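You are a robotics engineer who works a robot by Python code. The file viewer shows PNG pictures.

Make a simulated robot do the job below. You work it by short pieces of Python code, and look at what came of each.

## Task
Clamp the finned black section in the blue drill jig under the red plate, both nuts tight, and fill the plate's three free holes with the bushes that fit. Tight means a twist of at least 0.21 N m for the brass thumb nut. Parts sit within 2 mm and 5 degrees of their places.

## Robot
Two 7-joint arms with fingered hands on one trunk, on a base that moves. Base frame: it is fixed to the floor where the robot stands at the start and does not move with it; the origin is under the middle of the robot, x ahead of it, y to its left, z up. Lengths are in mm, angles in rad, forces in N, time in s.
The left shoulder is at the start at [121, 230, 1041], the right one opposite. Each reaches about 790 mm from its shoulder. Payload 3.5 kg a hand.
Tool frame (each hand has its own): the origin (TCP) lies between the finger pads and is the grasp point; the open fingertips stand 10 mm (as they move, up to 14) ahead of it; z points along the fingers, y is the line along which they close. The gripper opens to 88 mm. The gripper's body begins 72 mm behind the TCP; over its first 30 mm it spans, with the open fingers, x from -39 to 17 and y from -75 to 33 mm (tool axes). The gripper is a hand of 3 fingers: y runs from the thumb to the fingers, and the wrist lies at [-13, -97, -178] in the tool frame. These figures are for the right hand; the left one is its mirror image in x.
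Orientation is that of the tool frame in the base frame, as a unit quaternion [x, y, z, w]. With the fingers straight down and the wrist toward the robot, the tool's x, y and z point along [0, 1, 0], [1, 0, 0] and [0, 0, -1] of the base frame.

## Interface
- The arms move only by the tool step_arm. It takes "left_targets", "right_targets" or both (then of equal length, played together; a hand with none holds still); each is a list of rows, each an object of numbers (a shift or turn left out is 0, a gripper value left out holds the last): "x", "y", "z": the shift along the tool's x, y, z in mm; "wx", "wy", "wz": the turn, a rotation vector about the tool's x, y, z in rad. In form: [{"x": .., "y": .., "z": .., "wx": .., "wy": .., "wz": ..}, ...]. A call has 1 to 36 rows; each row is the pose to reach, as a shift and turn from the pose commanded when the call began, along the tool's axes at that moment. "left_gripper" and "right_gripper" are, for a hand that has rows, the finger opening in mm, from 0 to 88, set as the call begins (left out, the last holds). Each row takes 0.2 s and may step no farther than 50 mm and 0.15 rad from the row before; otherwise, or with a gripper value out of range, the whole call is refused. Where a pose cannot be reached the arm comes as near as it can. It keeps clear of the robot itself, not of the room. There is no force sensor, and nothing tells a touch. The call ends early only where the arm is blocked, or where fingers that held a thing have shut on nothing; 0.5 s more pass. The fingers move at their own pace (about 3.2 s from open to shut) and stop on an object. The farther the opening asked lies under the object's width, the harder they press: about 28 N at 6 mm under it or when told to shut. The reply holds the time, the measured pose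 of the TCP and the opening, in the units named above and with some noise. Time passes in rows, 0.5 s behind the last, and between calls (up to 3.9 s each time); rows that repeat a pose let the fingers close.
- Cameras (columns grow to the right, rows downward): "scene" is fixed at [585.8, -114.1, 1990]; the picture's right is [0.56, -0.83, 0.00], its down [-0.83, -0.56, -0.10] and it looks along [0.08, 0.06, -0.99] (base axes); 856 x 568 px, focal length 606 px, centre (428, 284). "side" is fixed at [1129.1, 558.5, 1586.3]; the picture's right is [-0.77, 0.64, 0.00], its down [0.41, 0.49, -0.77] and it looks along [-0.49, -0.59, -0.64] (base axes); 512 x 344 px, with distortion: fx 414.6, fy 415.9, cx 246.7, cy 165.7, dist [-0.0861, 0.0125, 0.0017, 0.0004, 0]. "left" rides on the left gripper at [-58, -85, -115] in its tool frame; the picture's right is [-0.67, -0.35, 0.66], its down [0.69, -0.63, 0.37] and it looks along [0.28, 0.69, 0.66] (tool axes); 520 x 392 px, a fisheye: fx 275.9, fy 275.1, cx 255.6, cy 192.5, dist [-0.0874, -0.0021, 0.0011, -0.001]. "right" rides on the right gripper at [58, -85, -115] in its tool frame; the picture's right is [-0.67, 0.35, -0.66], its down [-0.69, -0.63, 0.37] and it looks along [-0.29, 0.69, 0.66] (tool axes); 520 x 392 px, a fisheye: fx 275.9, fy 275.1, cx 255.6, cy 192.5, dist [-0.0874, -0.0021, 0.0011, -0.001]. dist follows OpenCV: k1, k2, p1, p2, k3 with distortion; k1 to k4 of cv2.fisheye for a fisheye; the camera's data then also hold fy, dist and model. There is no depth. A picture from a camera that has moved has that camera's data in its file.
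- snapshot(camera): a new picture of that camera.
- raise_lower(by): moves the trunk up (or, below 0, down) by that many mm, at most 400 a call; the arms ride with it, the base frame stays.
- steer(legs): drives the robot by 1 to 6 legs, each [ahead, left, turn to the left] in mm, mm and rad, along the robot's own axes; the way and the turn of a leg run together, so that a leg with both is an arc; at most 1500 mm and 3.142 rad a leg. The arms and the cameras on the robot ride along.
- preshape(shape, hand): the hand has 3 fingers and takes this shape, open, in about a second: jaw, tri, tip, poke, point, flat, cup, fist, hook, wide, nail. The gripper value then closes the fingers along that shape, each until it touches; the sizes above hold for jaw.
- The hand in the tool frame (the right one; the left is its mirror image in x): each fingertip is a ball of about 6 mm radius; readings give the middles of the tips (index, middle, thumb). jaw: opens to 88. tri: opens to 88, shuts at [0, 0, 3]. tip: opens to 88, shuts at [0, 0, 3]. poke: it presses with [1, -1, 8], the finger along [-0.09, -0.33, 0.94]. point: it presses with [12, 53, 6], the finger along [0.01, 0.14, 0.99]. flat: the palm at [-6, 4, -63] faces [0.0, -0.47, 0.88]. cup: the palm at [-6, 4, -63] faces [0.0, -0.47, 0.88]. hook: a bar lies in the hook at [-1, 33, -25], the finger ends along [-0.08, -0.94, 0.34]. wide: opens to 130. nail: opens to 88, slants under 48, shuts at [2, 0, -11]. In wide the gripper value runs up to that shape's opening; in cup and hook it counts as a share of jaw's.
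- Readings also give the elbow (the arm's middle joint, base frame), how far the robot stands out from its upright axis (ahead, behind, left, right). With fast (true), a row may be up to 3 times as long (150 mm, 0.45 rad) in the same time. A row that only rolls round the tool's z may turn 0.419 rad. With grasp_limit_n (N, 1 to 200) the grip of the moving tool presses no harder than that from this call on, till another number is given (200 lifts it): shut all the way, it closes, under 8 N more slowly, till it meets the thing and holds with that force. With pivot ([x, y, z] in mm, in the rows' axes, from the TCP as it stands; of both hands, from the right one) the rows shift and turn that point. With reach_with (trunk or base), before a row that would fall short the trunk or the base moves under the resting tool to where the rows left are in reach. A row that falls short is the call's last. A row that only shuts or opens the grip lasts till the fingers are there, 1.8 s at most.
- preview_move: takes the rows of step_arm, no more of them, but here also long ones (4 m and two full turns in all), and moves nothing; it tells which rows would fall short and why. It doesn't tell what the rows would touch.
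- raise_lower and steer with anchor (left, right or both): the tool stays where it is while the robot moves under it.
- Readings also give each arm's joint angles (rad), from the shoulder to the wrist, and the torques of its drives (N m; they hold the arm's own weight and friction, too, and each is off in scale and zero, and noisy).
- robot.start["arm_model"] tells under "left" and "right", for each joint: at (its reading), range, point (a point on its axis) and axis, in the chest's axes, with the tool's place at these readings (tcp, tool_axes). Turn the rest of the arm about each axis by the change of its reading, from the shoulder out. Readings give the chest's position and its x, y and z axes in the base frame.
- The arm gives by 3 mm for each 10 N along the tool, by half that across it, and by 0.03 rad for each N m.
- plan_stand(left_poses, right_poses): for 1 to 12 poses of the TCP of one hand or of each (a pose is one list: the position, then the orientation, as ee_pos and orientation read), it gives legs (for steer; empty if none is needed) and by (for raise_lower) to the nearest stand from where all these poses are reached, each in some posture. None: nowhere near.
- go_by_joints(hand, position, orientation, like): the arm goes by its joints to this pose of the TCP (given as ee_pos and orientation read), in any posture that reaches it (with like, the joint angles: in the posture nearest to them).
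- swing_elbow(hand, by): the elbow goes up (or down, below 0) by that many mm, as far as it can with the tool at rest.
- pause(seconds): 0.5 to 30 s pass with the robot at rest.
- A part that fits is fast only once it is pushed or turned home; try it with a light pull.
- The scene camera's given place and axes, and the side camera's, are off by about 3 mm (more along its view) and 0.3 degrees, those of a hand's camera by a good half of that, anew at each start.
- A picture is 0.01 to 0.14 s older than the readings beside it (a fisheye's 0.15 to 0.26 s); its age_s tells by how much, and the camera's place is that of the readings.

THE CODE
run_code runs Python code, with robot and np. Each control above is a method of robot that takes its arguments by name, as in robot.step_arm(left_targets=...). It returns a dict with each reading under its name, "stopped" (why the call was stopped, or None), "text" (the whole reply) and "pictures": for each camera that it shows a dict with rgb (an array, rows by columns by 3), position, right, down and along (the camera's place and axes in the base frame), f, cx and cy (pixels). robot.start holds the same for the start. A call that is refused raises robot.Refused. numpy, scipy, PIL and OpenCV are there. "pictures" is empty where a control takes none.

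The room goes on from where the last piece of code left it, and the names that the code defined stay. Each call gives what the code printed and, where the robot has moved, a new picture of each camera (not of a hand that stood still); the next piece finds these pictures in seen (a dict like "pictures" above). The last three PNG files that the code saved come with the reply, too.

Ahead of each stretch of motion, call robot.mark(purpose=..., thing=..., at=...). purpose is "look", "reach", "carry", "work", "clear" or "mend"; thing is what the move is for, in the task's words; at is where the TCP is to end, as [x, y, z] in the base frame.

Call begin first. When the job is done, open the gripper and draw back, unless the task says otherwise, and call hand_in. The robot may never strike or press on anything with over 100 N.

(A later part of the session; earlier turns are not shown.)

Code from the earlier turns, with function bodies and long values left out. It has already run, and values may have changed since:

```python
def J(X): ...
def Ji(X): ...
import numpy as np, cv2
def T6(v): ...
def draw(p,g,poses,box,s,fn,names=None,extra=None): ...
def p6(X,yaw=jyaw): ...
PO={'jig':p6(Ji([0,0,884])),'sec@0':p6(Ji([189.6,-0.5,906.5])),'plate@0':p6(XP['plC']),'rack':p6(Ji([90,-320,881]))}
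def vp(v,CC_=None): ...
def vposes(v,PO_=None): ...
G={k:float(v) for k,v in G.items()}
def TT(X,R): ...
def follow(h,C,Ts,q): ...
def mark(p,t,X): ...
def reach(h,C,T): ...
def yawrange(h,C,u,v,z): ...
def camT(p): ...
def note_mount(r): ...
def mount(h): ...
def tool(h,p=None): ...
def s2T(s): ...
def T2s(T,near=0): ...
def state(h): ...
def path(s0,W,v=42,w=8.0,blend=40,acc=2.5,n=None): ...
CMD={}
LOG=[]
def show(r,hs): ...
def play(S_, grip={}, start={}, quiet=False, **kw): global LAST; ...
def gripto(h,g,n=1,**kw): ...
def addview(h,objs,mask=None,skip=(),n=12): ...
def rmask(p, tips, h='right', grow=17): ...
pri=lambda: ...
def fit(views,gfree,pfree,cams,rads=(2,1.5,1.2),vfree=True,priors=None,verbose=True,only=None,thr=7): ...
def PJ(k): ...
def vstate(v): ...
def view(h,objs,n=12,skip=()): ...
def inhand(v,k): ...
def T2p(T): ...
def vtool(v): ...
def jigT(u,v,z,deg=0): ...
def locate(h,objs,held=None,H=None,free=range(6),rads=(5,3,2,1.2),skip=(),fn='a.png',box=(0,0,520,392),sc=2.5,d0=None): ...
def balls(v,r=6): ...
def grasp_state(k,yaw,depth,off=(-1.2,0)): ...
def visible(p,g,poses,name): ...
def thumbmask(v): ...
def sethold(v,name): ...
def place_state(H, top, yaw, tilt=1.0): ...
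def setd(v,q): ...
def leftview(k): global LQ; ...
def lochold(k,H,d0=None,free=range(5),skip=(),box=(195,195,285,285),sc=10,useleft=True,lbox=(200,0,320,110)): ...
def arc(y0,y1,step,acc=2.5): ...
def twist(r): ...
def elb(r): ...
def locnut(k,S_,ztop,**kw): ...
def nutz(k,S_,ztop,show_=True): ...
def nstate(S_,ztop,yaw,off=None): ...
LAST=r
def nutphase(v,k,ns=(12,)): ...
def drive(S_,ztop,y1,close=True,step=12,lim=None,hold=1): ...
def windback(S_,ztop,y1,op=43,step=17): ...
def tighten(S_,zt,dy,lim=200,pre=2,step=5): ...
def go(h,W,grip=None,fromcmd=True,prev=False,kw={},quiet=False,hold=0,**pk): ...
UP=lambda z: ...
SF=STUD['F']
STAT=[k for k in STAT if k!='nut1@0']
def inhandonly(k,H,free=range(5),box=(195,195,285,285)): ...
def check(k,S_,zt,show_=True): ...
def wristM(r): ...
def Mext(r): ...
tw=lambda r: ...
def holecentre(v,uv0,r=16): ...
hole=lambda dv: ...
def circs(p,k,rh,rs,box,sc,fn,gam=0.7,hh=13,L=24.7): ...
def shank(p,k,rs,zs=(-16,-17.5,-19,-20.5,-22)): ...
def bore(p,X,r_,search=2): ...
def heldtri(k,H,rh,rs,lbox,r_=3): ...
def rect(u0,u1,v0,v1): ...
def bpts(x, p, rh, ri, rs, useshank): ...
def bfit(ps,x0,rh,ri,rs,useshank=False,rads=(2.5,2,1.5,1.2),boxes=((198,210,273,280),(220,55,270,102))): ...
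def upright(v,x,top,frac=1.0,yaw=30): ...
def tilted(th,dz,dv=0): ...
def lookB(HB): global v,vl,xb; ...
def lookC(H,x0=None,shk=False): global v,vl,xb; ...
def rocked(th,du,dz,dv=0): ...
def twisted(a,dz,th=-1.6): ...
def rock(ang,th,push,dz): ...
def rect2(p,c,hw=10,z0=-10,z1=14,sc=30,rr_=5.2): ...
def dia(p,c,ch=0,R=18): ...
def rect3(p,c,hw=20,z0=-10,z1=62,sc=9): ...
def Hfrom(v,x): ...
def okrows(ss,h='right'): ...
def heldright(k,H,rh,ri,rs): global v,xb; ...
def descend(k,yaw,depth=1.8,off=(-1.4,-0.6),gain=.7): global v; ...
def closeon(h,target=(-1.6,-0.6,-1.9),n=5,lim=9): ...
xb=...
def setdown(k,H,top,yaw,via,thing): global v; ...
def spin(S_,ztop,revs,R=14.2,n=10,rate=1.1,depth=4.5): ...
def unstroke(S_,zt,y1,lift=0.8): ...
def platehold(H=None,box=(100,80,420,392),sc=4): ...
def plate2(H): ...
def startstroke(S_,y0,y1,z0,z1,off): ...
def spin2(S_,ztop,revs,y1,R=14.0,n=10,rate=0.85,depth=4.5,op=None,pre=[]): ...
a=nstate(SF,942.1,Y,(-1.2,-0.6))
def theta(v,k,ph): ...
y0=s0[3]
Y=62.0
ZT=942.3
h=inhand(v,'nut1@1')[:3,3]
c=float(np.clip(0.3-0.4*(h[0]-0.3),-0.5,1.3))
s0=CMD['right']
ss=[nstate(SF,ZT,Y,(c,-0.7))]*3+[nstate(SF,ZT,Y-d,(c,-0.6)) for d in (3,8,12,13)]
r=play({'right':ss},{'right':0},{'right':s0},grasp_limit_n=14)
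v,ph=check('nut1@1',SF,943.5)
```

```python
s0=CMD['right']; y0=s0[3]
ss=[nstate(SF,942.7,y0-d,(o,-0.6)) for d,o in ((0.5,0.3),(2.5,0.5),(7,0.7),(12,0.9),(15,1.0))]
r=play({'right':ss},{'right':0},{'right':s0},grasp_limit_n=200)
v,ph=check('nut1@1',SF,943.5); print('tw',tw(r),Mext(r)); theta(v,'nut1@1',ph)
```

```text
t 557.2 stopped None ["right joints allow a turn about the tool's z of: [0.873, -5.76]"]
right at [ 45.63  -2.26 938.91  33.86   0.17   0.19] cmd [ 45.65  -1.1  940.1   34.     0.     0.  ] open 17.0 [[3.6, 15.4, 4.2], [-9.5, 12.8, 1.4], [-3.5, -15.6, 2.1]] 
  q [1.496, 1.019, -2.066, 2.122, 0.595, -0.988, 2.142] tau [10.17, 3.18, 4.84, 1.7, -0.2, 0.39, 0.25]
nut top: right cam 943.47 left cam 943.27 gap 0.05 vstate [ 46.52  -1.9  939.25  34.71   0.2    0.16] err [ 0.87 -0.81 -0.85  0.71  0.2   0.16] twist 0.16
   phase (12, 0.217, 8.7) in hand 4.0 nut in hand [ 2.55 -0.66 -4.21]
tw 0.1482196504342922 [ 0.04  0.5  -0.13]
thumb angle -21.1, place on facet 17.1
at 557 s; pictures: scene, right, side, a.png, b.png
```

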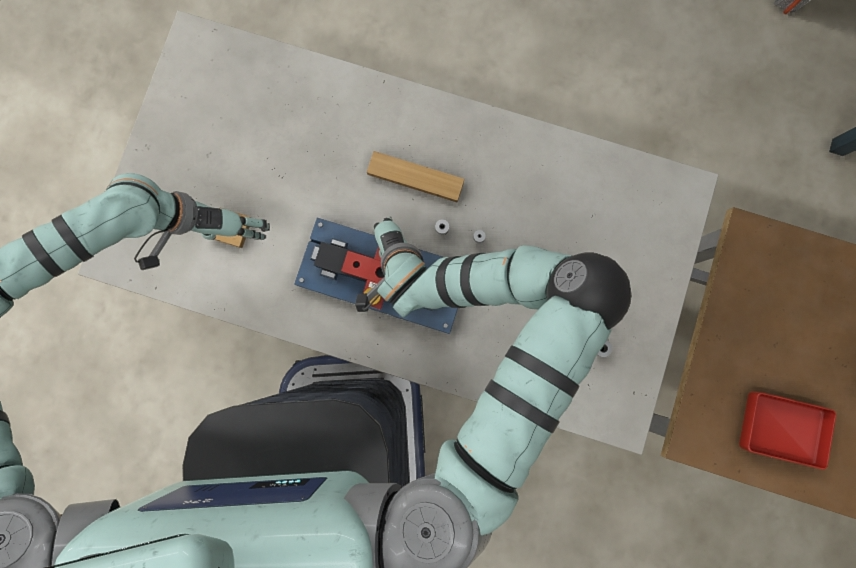

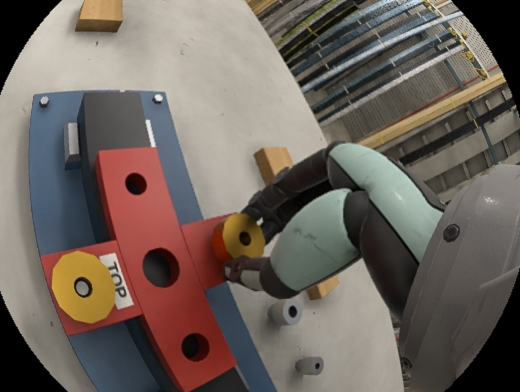

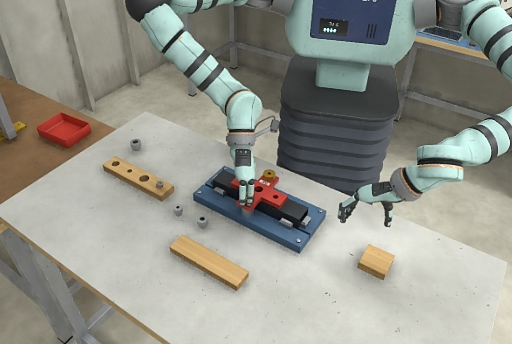

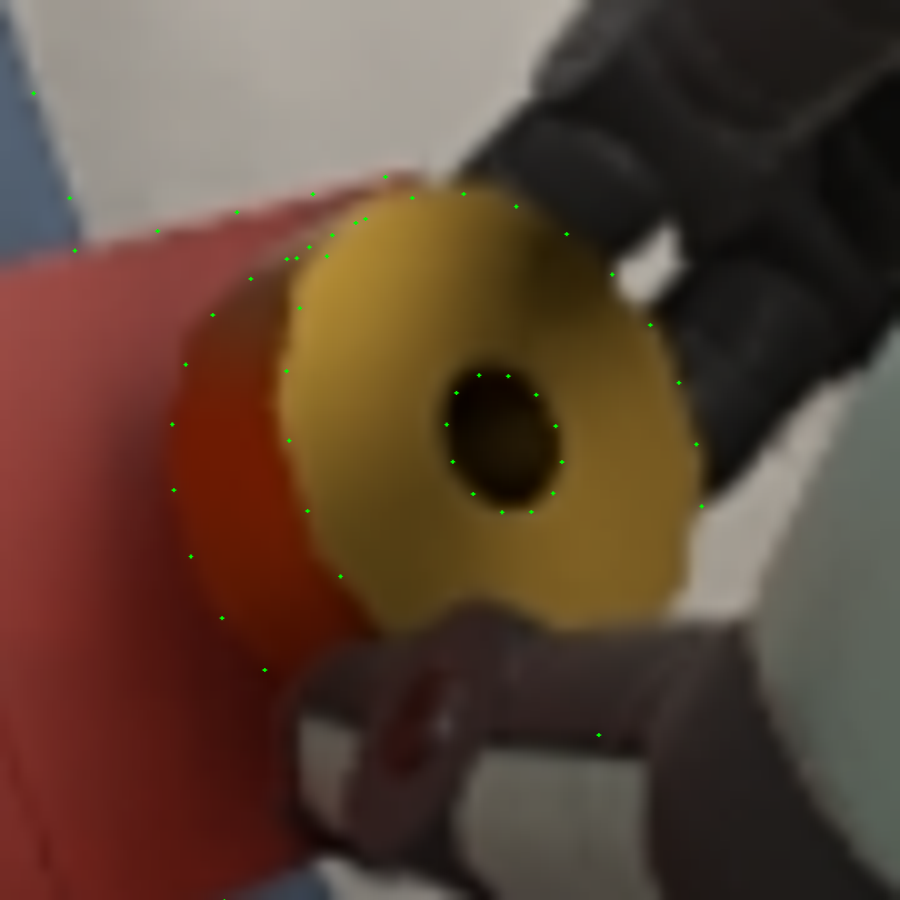

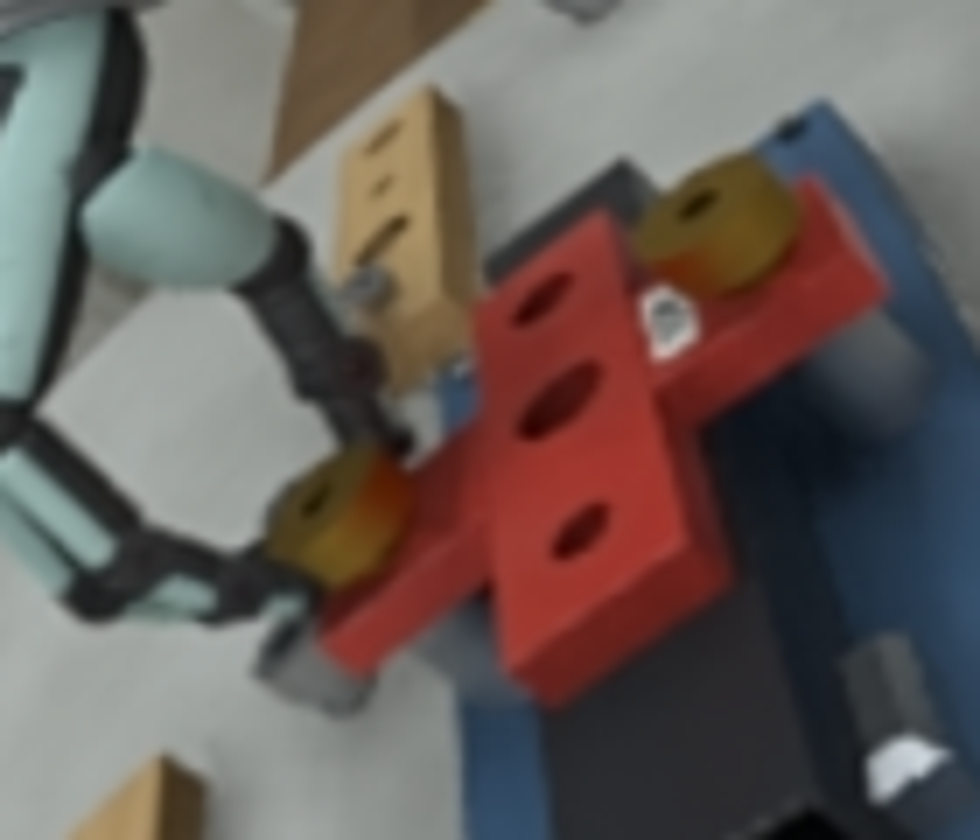

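```python
s0=CMD['right']; y0=s0[3]
ss=[nstate(SF,942.7,y0-d,(o,-0.6)) for d,o in ((1,0),(4,-0.8),(8,-1.1),(11,-1.2),(12,-1.2))]
r=play({'right':ss},{},{'right':s0})
v,ph=check('nut1@1',SF,943.5); print('tw',tw(r),Mext(r)); theta(v,'nut1@1',ph)
```

```text
t 558.5 stopped None ["right joints allow a turn about the tool's z of: [0.698, -5.934]"]
right at [ 46.46  -1.43 939.58  22.7    0.03   0.43] cmd [ 44.7    0.73 940.1   22.     0.     0.  ] open 16.4 [[5.1, 16.1, 4.2], [-10.2, 14.1, 2.2], [-5.5, -16.1, 1.0]] 
  q [1.484, 0.967, -2.033, 2.128, 0.737, -1.187, 2.337] tau [10.76, 3.0, 4.81, 2.13, 0.12, 0.61, 0.36]
nut top: right cam 943.42 left cam 943.22 gap 0.00 vstate [ 45.82  -0.77 939.46  23.25   0.13  -0.  ] err [ 1.12 -1.5  -0.64  1.25  0.13 -0.  ] twist 0.33
   phase (12, 0.118, 10.7) in hand 17.5 nut in hand [ 1.17 -0.77 -3.95]
tw 0.312898557180908 [ 0.51  0.53 -0.01]
thumb angle -22.2, place on facet 4.8
at 559 s; pictures: scene, right, side, a.png, b.png
```

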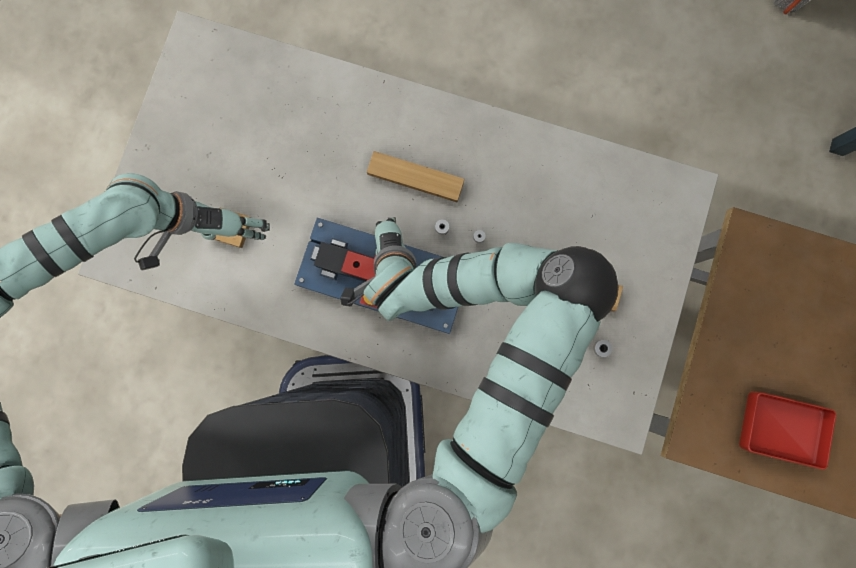

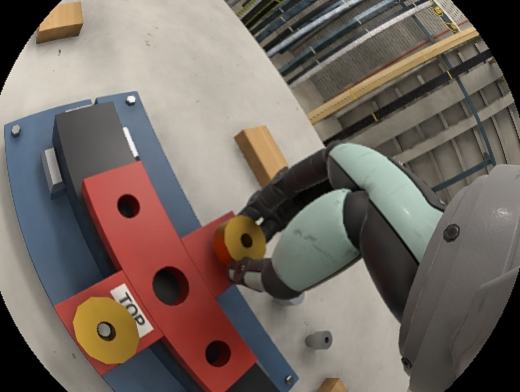

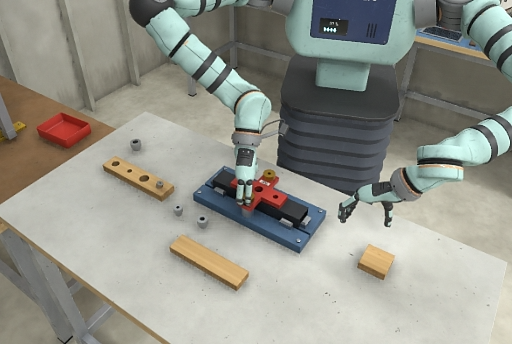

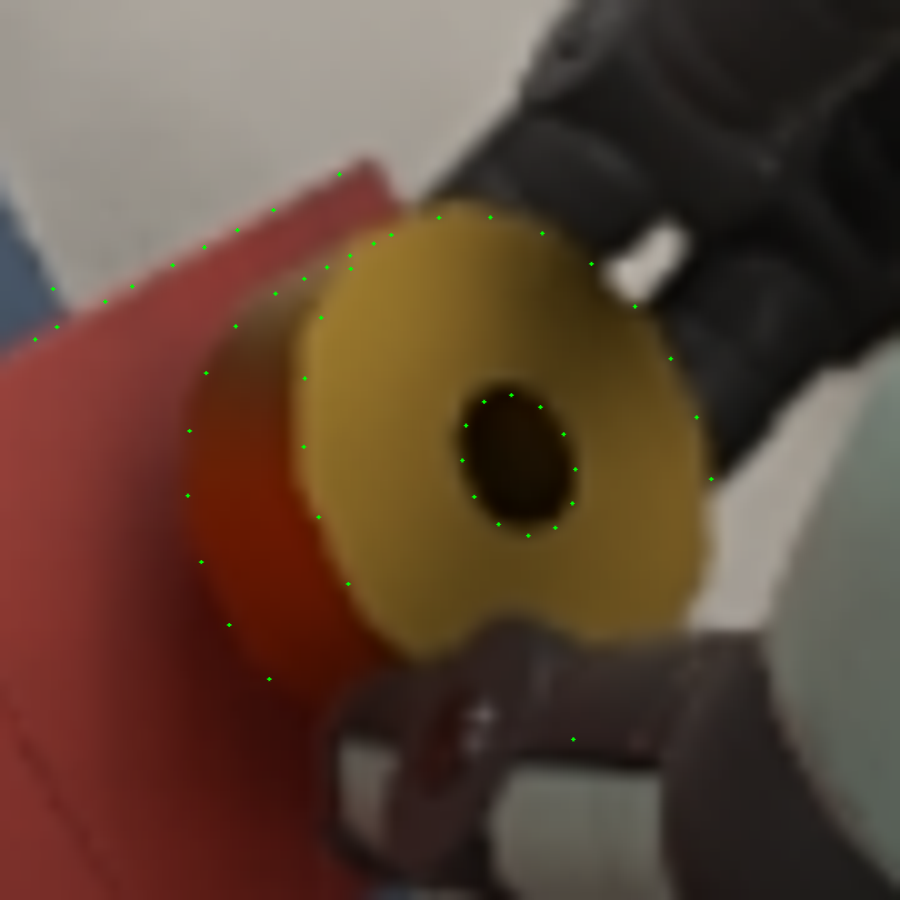

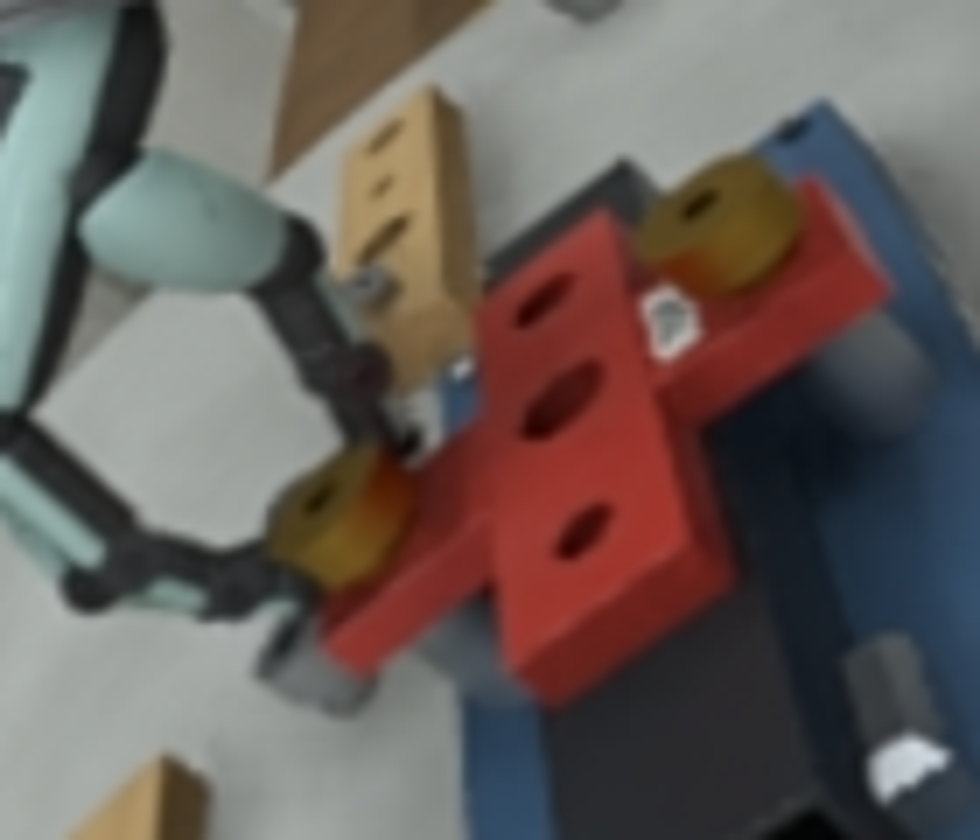

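```python
s0=CMD['right']; y0=s0[3]
ss=[nstate(SF,942.7,y0-d,(o,-0.6)) for d,o in ((3,-1.2),(7,-1.2),(8.5,-1.2))]
r=play({'right':ss},{},{'right':s0})
v,ph=check('nut1@1',SF,943.5); print('tw',tw(r),Mext(r)); theta(v,'nut1@1',ph); print('near',nutphase(v,'nut2@2'))
```

```text
t 559.6 stopped None ["right joints allow a turn about the tool's z of: [0.524, -6.109]"]
right at [ 45.51  -2.38 939.01  13.92  -0.18   0.15] cmd [ 44.9   0.7 940.1  13.5   0.    0. ] open 15.6 [[8.8, 16.4, 3.7], [-9.7, 12.8, 2.2], [-5.4, -14.9, 0.8]] 
  q [1.47, 0.93, -2.002, 2.124, 0.853, -1.34, 2.484] tau [11.33, 0.88, 6.77, 1.68, -0.38, 0.71, 0.52]
nut top: right cam 943.22 left cam 943.36 gap -0.20 vstate [ 45.76  -3.05 939.37  14.05  -0.07   0.11] err [ 0.86 -3.75 -0.73  0.55 -0.07  0.11] twist 0.40
   phase (12, 0.105, 7.5) in hand 23.4 nut in hand [ 3.08 -0.26 -3.85]
tw 0.38460971662642063 [ 0.19  1.03 -0.19]
thumb angle -29.3, place on facet 5.8
near [(12, 0.177, 19.8)]
at 560 s; pictures: scene, right, side, a.png, b.png
```

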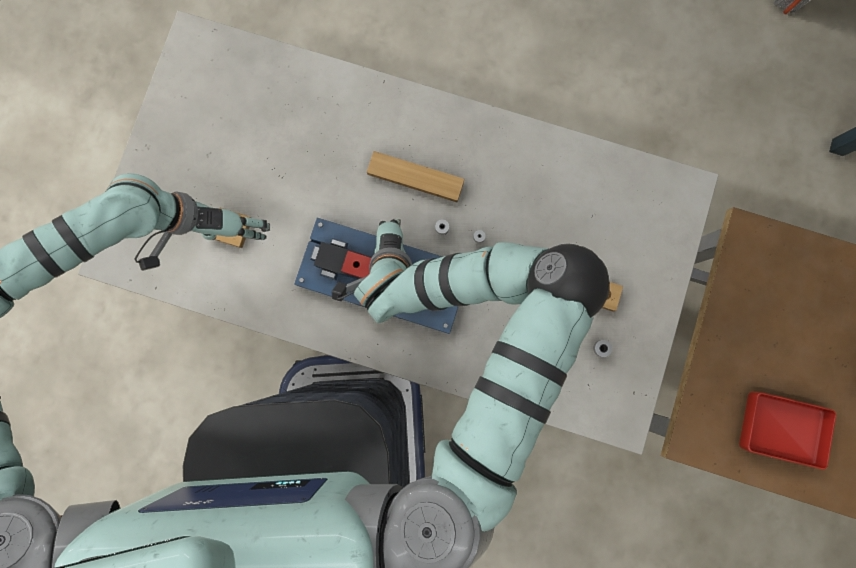

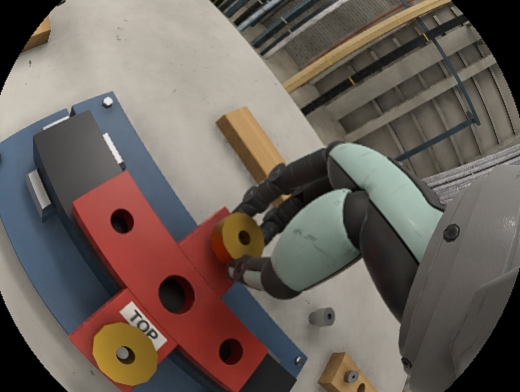

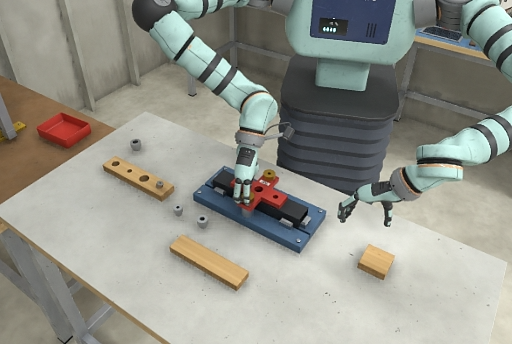

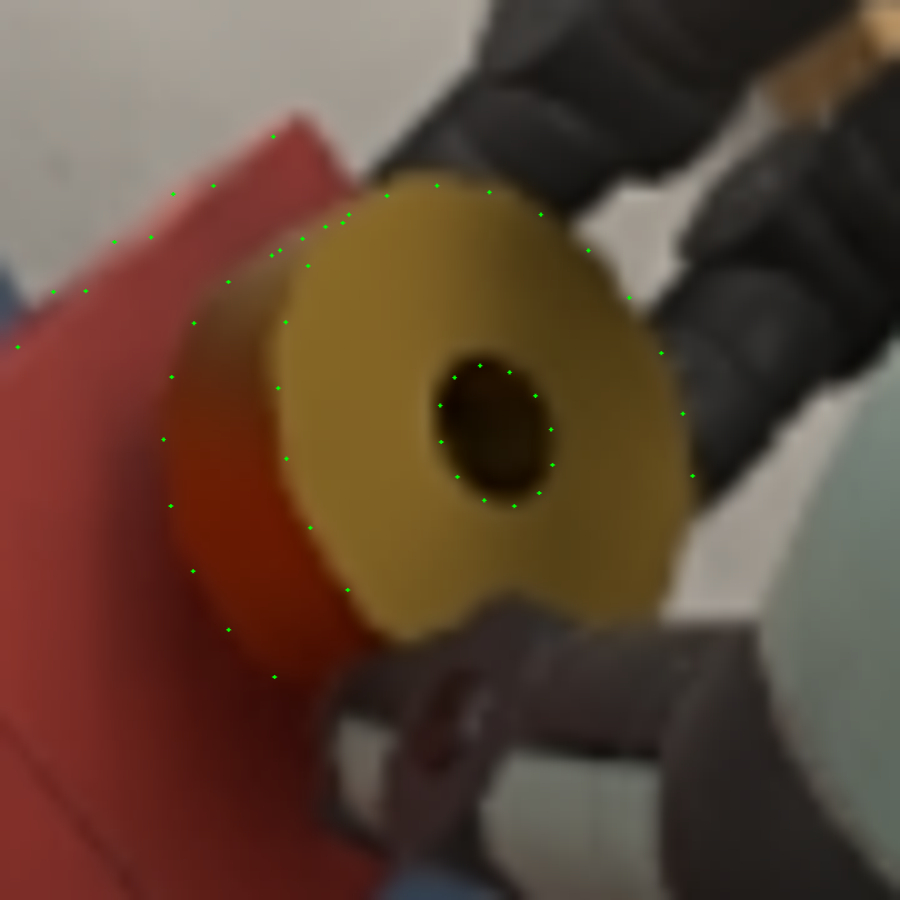

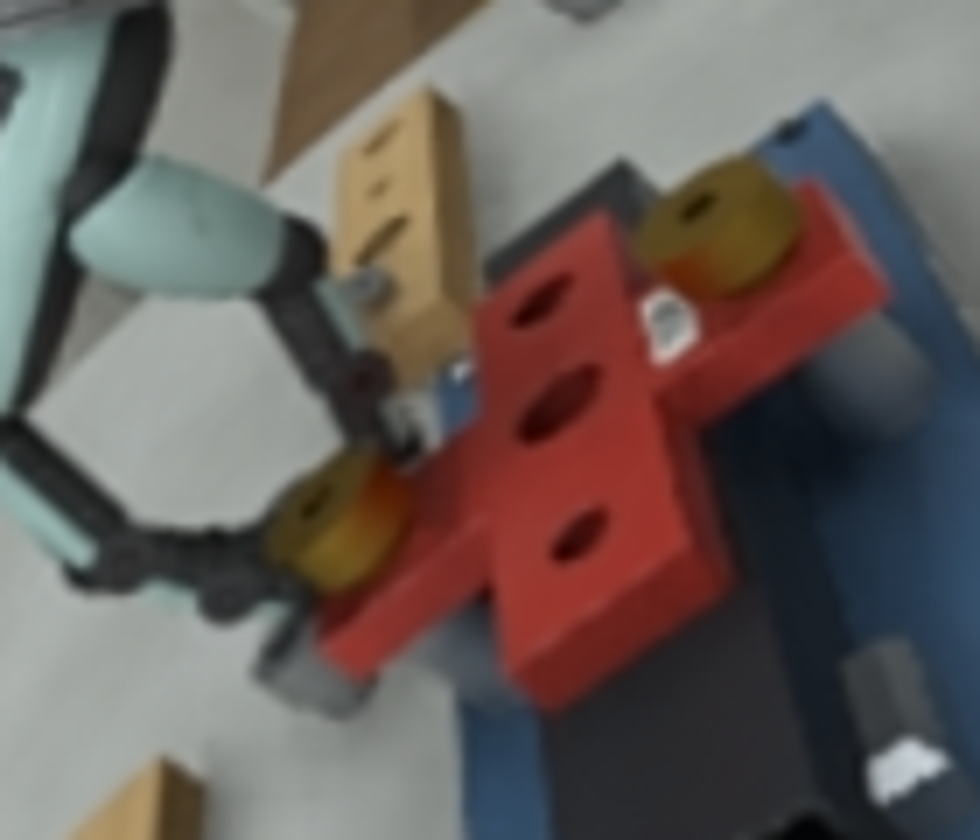

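```python
for i in range(77,119):
    L=LOG[i]; print(i,L['cmd']['right'],L['st']['right'][:3],L['right_opening'],np.round(Mext(L),2))
```

```text
77 [-138.57 -117.89  898.32  100.      0.      0.  ] [-137.88 -118.48  898.41] 40.0 [ 0.07  0.09 -0.03]
78 [-138.37 -117.89  884.22  100.      0.      0.  ] [-139.16 -117.33  884.14] 40.0 [-0.02 -0.   -0.01]
79 [-138.37 -117.89  884.22  100.      0.      0.  ] [-139.35 -117.23  884.58] 16.4 [-0.    0.01 -0.06]
80 [ -2.59   1.18 957.09  60.     0.    -0.  ] [ -2.64   1.1  958.19] 16.9 [ 0.04  0.07 -0.01]
81 [ -2.79   0.98 943.48  60.     0.     0.  ] [ -2.23   0.7  945.12] 16.5 [ 0.22  0.06 -0.07]
82 [ -2.64   1.58 934.98  60.     0.     0.  ] [ -3.61   1.05 937.2 ] 17.2 [ 0.39 -0.02  0.  ]
83 [  88.28 -236.9   907.35   28.      0.      0.  ] [  89.99 -236.61  907.06] 32.7 [ 0.25  0.01 -0.06]
84 [  86.73 -236.88  891.37   28.      0.      0.  ] [  88.15 -235.57  891.6 ] 32.7 [ 0.66  0.08 -0.1 ]
85 [  86.73 -236.88  891.37   28.      0.      0.  ] [  87.76 -235.    891.88] 9.8 [ 0.58 -0.19  0.03]
86 [  88.   -239.27  891.97   28.      0.      0.  ] [  88.4  -238.89  891.21] 26.0 [-0.01 -0.01 -0.02]
87 [  88.   -239.27  891.97   28.      0.      0.  ] [  88.33 -237.74  891.36] 11.9 [ 0.07 -0.18  0.08]
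88 [ -2.8   47.63 953.67  30.     0.    -0.  ] [ -2.78  47.14 953.06] 12.2 [-0.13  0.11 -0.15]
89 [ -2.4   47.43 942.87  30.     0.     0.  ] [ -2.6   48.84 944.44] 13.5 [ 0.31 -0.13  0.01]
90 [ -2.68  47.23 939.53  30.     0.    -2.5 ] [ -3.98  48.71 943.61] 13.9 [ 0.54 -0.54  0.22]
91 [ -2.6   46.74 942.18  30.     7.23  -0.05] [ -3.5   46.35 945.41] 14.0 [ 0.42 -0.29  0.14]
92 [ -2.5   47.74 939.78  30.     7.83   0.45] [ -2.33  50.1  940.74] 14.0 [ 0.65  0.03 -0.12]
93 [ -3.2   47.94 940.2   30.38   7.84  -5.12] [ -4.54  49.21 940.15] 12.3 [-0.2  -0.12  0.05]
94 [ -3.2   48.64 936.8   30.38   5.44  -4.82] [ -3.79  49.49 939.36] 12.3 [ 0.56 -0.41  0.14]
95 [ -2.8  48.  944.   30.    0.    0. ] [ -2.15  46.77 942.92] 31.2 [-0.1   0.11 -0.14]
96 [  88.14 -345.23  907.29   28.      0.      0.  ] [  86.39 -340.23  906.4 ] 31.2 [ 0.3   0.14 -0.11]
97 [  88.58 -348.99  896.12   24.      0.      0.  ] [  88.1  -347.84  896.59] 31.2 [-0.5  -0.21  0.15]
98 [  87.94 -348.29  892.92   24.      0.      0.  ] [  88.9  -347.01  892.57] 12.3 [-0.86 -0.29  0.24]
99 [ -0.58 -45.49 954.12  26.     0.    -0.  ] [ -1.79 -46.62 954.79] 10.4 [-0.11  0.11 -0.12]
100 [ -0.78 -45.79 947.52  26.     0.    -0.8 ] [ -1.67 -46.4  947.42] 10.5 [ 0.06 -0.05  0.06]
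101 [ -1.83 -46.74 943.72  26.     0.6   -1.7 ] [ -2.05 -46.88 946.4 ] 10.8 [ 0.77  0.12 -0.17]
102 [ -1.23 -46.74 944.32  26.     0.6   -1.1 ] [ -2.34 -47.13 944.63] 11.4 [0.28 0.01 0.01]
103 [ -1.67 -47.22 943.4   61.01   2.04  -1.87] [ -0.97 -47.09 946.14] 11.4 [ 0.01 -0.05 -0.07]
104 [ -1.7  -47.26 942.2   61.     2.7   -2.33] [ -2.4  -46.75 943.78] 10.1 [ 0.51 -0.09  0.04]
105 [ -2.33 -47.04 941.46  61.07   3.41  -5.65] [ -1.9  -47.65 944.41] 11.2 [ 0.33 -0.1   0.08]
106 [  1.32 -46.84 944.6   60.91   3.4   -0.46] [  0.91 -46.78 946.65] 11.1 [-0.09 -0.27  0.08]
107 [  87.58 -238.53  907.37   28.     -2.07   -9.01] [  87.46 -236.37  906.57] 9.2 [ 0.15 -0.07  0.01]
108 [  88.58 -241.23  892.57   28.     -2.87   -4.71] [  87.3  -239.96  891.69] 11.0 [-0.07 -0.04  0.04]
109 [ -2.    46.87 952.75  36.     0.     0.  ] [ -2.85  48.2  952.69] 36.3 [0.03 0.03 0.  ]
110 [ -1.08  46.13 938.19  36.     0.     0.  ] [ -1.15  46.17 937.81] 36.3 [-0.06  0.05 -0.08]
111 [ -1.57  47.13 938.19  36.     0.    -0.  ] [ -1.59  47.39 937.72] 15.4 [ 0.07  0.   -0.04]
112 [ -1.57  47.13 956.19  36.     0.     0.  ] [ -0.85  46.55 955.49] 16.7 [ 0.05 -0.02  0.05]
113 [ 121.57 -148.21  882.9    36.      0.      0.  ] [ 121.12 -147.89  883.38] 16.3 [0.05 0.04 0.02]
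114 [ -2.5    0.68 955.8   62.     0.     0.  ] [ -4.31   3.68 955.27] 35.9 [-0.12  0.05 -0.07]
115 [ -3.06  -1.04 937.86  62.     0.     0.  ] [ -3.93  -1.65 937.1 ] 35.9 [0.05 0.   0.03]
116 [ -2.28   0.11 938.07  62.     0.    -0.  ] [ -1.57   0.85 936.31] 19.1 [-0.02  0.03 -0.05]
117 [ -2.28   0.11 960.07  62.     0.     0.  ] [ -2.13   1.25 959.83] 17.5 [-0.    0.07 -0.1 ]
118 [117.18 -75.37 881.48  55.    -0.    -0.  ] [116.12 -74.29 882.14] 18.5 [ 0.2  -0.08  0.11]
at 560 s; pictures: none, as the robot has not moved
```

```python
s0=CMD['right']; PO['nut1@2']=p6(Ji([*SF[:2],943.45]))
hole=lambda dv:J((T6(PO['plate@2'])@[-dv,0,0,1])[:3])
print(hole(0),hole(46),hole(-46))
g=grasp_state('bushA@3',50,1.9,(-1.5,-0.6)); b=nstate(SF,942.6,15,(0.5,-.6))
pre=[b,b+[0,0,0,2,0,0],b+[0,0,.5,4,0,0],b+[0,0,5,6,0,0],b+[0,0,15,8,0,0]]
W=[b+[3,-3,26,11,0,0],np.r_[g[:2]+[-4,4],955,47,0,0],g+UP(16)]
ss=pre+list(path(pre[-1],W,blend=25)); ss.append(ss[-1]); print(np.round(ss)[4:])
if okrows(ss):
    mark('reach','bush for the centre hole',Ji(g[:3]))
    r=play({'right':ss},{'right':39},{'right':s0}); STAT.append('nut1@2')
    v=locate('right',STAT,fn=None); fit([v],[],{'bushA@3':[0,1],'bushB@3':[0,1]},[],rads=(3,2,1.5,1.2),thr=4); print(inhand(v,'bushA@3')[:3,3])
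    print('far',nutphase(dict(v,p=dict(v['p'],tmask=thumbmask(v))),'nut1@2'))
    h=descend('bushA@3',50,1.9,(-1.5,-0.6)); draw(vp(v),G,vposes(v),(100,130,330,350),5,'a.png',extra=balls(v))
```

```text
[ -1.51  -0.57 927.42] [ -1.47  45.43 927.42] [ -1.54 -46.57 927.42]
[[ 45.  -1. 955.  23.   0.   0.]
 [ 50.  -5. 963.  26.   0.   0.]
 [ 67. -23. 963.  32.   0.   0.]
 [ 90. -47. 959.  39.   0.   0.]
 [112. -70. 946.  47.   0.   0.]
 [116. -74. 916.  49.   0.   0.]
 [117. -75. 900.  50.   0.   0.]
 [117. -75. 900.  50.   0.   0.]]
every row is in reach
t 562.3 stopped None ["right joints allow a turn about the tool's z of: [1.571, -5.236]"]
right at [118.06 -76.51 897.13  49.75  -0.1    0.44] cmd [117.24 -75.28 900.    50.     0.     0.  ] open 38.6 [[6.0, 26.0, 4.4], [-9.9, 25.5, 2.5], [0.3, -25.3, 2.5]] 
  q [1.358, 1.162, -2.077, 1.777, 0.316, -0.304, 1.614] tau [10.16, 5.29, 4.38, -0.23, -0.11, 0.02, 0.09]
n 253 mad px 0.31 [0.31]
 d right [ 0.27  0.   -0.5   1.66  0.83 -0.26] in J [-0.13 -0.22  0.51]
vstate [117.83 -76.95 897.5   49.69  -0.17   0.51] cmd [117.24 -75.28 900.    50.     0.     0.  ]
n 285 mad px 0.292 [0.29]
bushA@3 [117.37 -77.46 885.9   -0.02   0.     0.  ] sd [0.14 0.12]
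bushB@3 [ 120.96 -148.81  885.9    -0.02    0.      0.  ] sd [0.19 0.14]
 d right [ 0.44 -0.04 -0.43  3.83  3.14 -1.66] in J [ 0.04 -0.18  0.59]
[-0.02 -0.3  11.37]
far [(12, 0.2, 9.0)]
t 563.2 stopped None ["right joints allow a turn about the tool's z of: [1.571, -5.236]"]
right at [116.41 -74.51 884.34  49.68  -0.11   0.5 ] cmd [116.48 -74.48 885.02  50.     0.     0.  ] open 38.6 [[6.0, 26.0, 4.4], [-9.9, 25.5, 2.5], [0.3, -25.3, 2.5]] 
  q [1.304, 1.145, -2.04, 1.751, 0.293, -0.312, 1.62] tau [10.27, 5.14, 4.19, -0.35, -0.12, 0.06, 0.04]
n 232 mad px 0.304 [0.3]
 d right [-0.3   0.07 -1.89  4.93 -0.19 -1.45] in J [-1.46 -0.66  1.04]
vstate [114.94 -75.9  885.2   49.44  -0.26   0.56] cmd [116.48 -74.48 885.02  50.     0.     0.  ]
in hand [-2.86  0.4  -0.72]
at 563 s; pictures: scene, right, side, a.png
```

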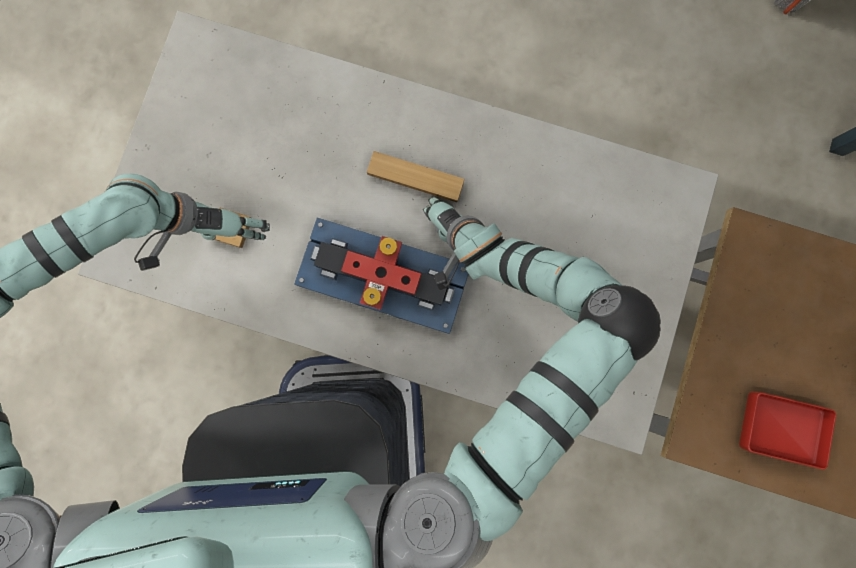

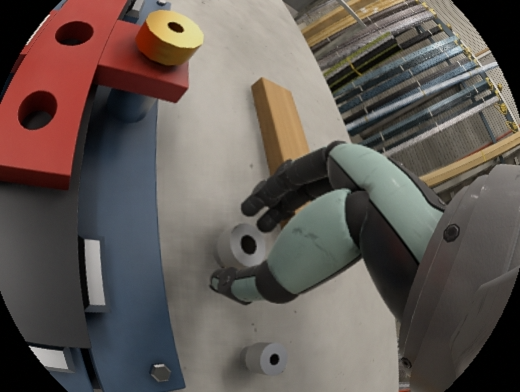

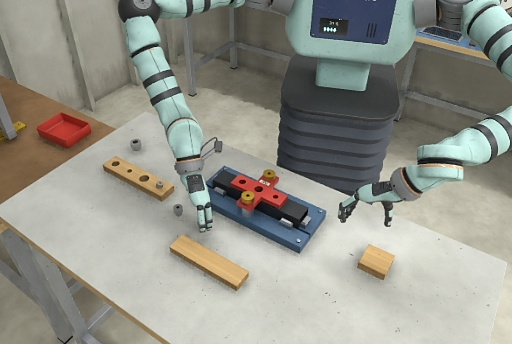

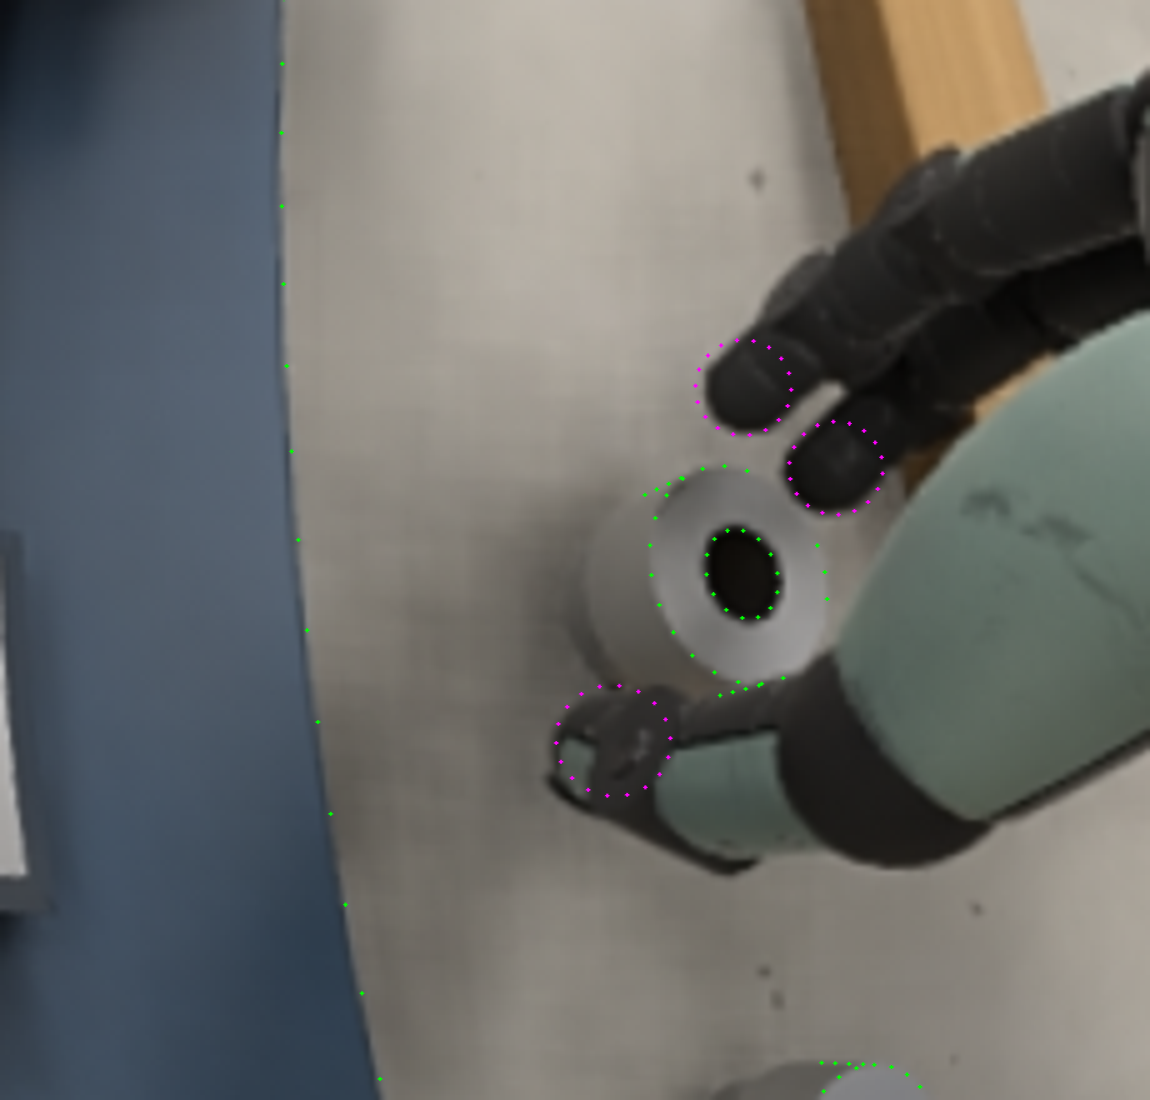

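```python
r=closeon(h,(-1.5,-0.6,-2.2),n=5,lim=9); STAT.remove('bushA@3')
v=locate('right',STAT,fn=None); hz=inhand(v,'bushA@3')[2,3]
HA=inhandonly('bushA@1',TT([-1.8,-.7,hz],np.diag([1,-1,-1.])),free=[0,1])
x0=heldright('bushA@1',HA,12.9,5.3,9.9)
if r['right_opening']>12 and np.linalg.norm(np.degrees(xb[3:]))<4:
    s0=CMD['right']; s=place_state(HA,hole(0)+[0,0,24.5+5.5],60,0)+[0.4,0,0,0,0,0]
    ss=list(path(s0,[s0+UP(10),[108,-70,980,53],s+[5,-4,26,0,0,0],s],blend=24)); ss.append(ss[-1]); print(np.round(ss))
    if okrows(ss):
        mark('carry','bush for the centre hole',Ji(hole(0)+[0,0,11]))
        r=play({'right':ss},{},{'right':s0})
        v,vl=heldtri('bushA@1',HA,12.9,9.9,(205,25,260,75))
        xb=bfit([vp(v),vp(vl)],np.r_[PJ('bushA@1')[:3],0,0.0],12.9,5.3,9.9,useshank=True,boxes=((198,210,273,280),(205,25,260,75))); print(hole(0))
```

```text
t 564.7 stopped None ["right joints allow a turn about the tool's z of: [1.571, -5.236]"]
right at [117.78 -77.05 881.88  49.68  -0.18   0.51] cmd [117.87 -74.73 883.98  50.     0.    -0.  ] open 15.7 [[5.7, 11.5, 3.7], [-8.7, 14.2, 3.6], [0.1, -17.3, 2.4]] 
  q [1.302, 1.141, -2.04, 1.742, 0.291, -0.307, 1.618] tau [10.75, 5.06, 4.17, -0.29, -0.09, 0.11, 0.05]
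n 200 mad px 0.299 [0.3]
 d right [-0.08 -2.13 -0.45  2.68 -1.11 -2.44] in J [-0.6   1.83  1.02]
vstate [117.25 -75.62 882.87  49.47  -0.19   0.53] cmd [117.87 -74.73 883.98  50.     0.    -0.  ]
inhand [-2.04 -2.19 -3.01] [ 0. -0.]
by the grip: top [117.41 -78.59 885.89] lean [0.54 0.2 ] vstate-cmd [-0.61 -0.89 -1.11 -0.53 -0.2   0.54]
top [115.83 -79.36 888.05] lean deg [1.07 2.65] bottom [115.37 -80.49 863.68] n 42 mad 0.20
[[117. -74. 899.  50.   0.   0.]
 [114. -73. 928.  51.   0.   0.]
 [109. -70. 964.  53.   0.   0.]
 [ 84. -54. 980.  55.   0.   0.]
 [ 53. -34. 980.  57.   0.   0.]
 [ 22. -14. 980.  59.   0.   0.]
 [  1.   0. 969.  60.   0.   0.]
 [ -2.   2. 954.  60.   0.   0.]
 [ -2.   2. 954.  60.   0.   0.]]
every row is in reach
t 566.8 stopped None ["right joints allow a turn about the tool's z of: [1.222, -5.236]"]
right at [ -1.54   1.49 950.96  60.02  -0.03   0.42] cmd [ -1.78   2.35 954.41  60.     0.     0.  ] open 14.8 [[6.2, 11.2, 3.9], [-8.8, 13.1, 3.2], [0.1, -17.3, 2.4]] 
  q [1.546, 1.087, -2.129, 2.21, 0.4, -0.674, 1.77] tau [9.82, 3.35, 4.35, 0.31, -0.28, 0.13, 0.06]
with the known height in the hand [  1.91   0.48 956.78]
triangulated [  3.3    1.11 955.13] miss px 1.03 inhand [-3.88 -0.06 -1.37] vstate [ -0.03   3.11 953.77  59.94  -0.01   0.18] -cmd [ 1.75  0.76 -0.64]
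top [  1.68   0.36 956.82] lean deg [ 0.11 -0.7 ] bottom [  1.63   0.66 932.42] n 109 mad 0.30
[ -1.51  -0.57 927.42]
at 567 s; pictures: scene, right, side, b.png, a.png
```

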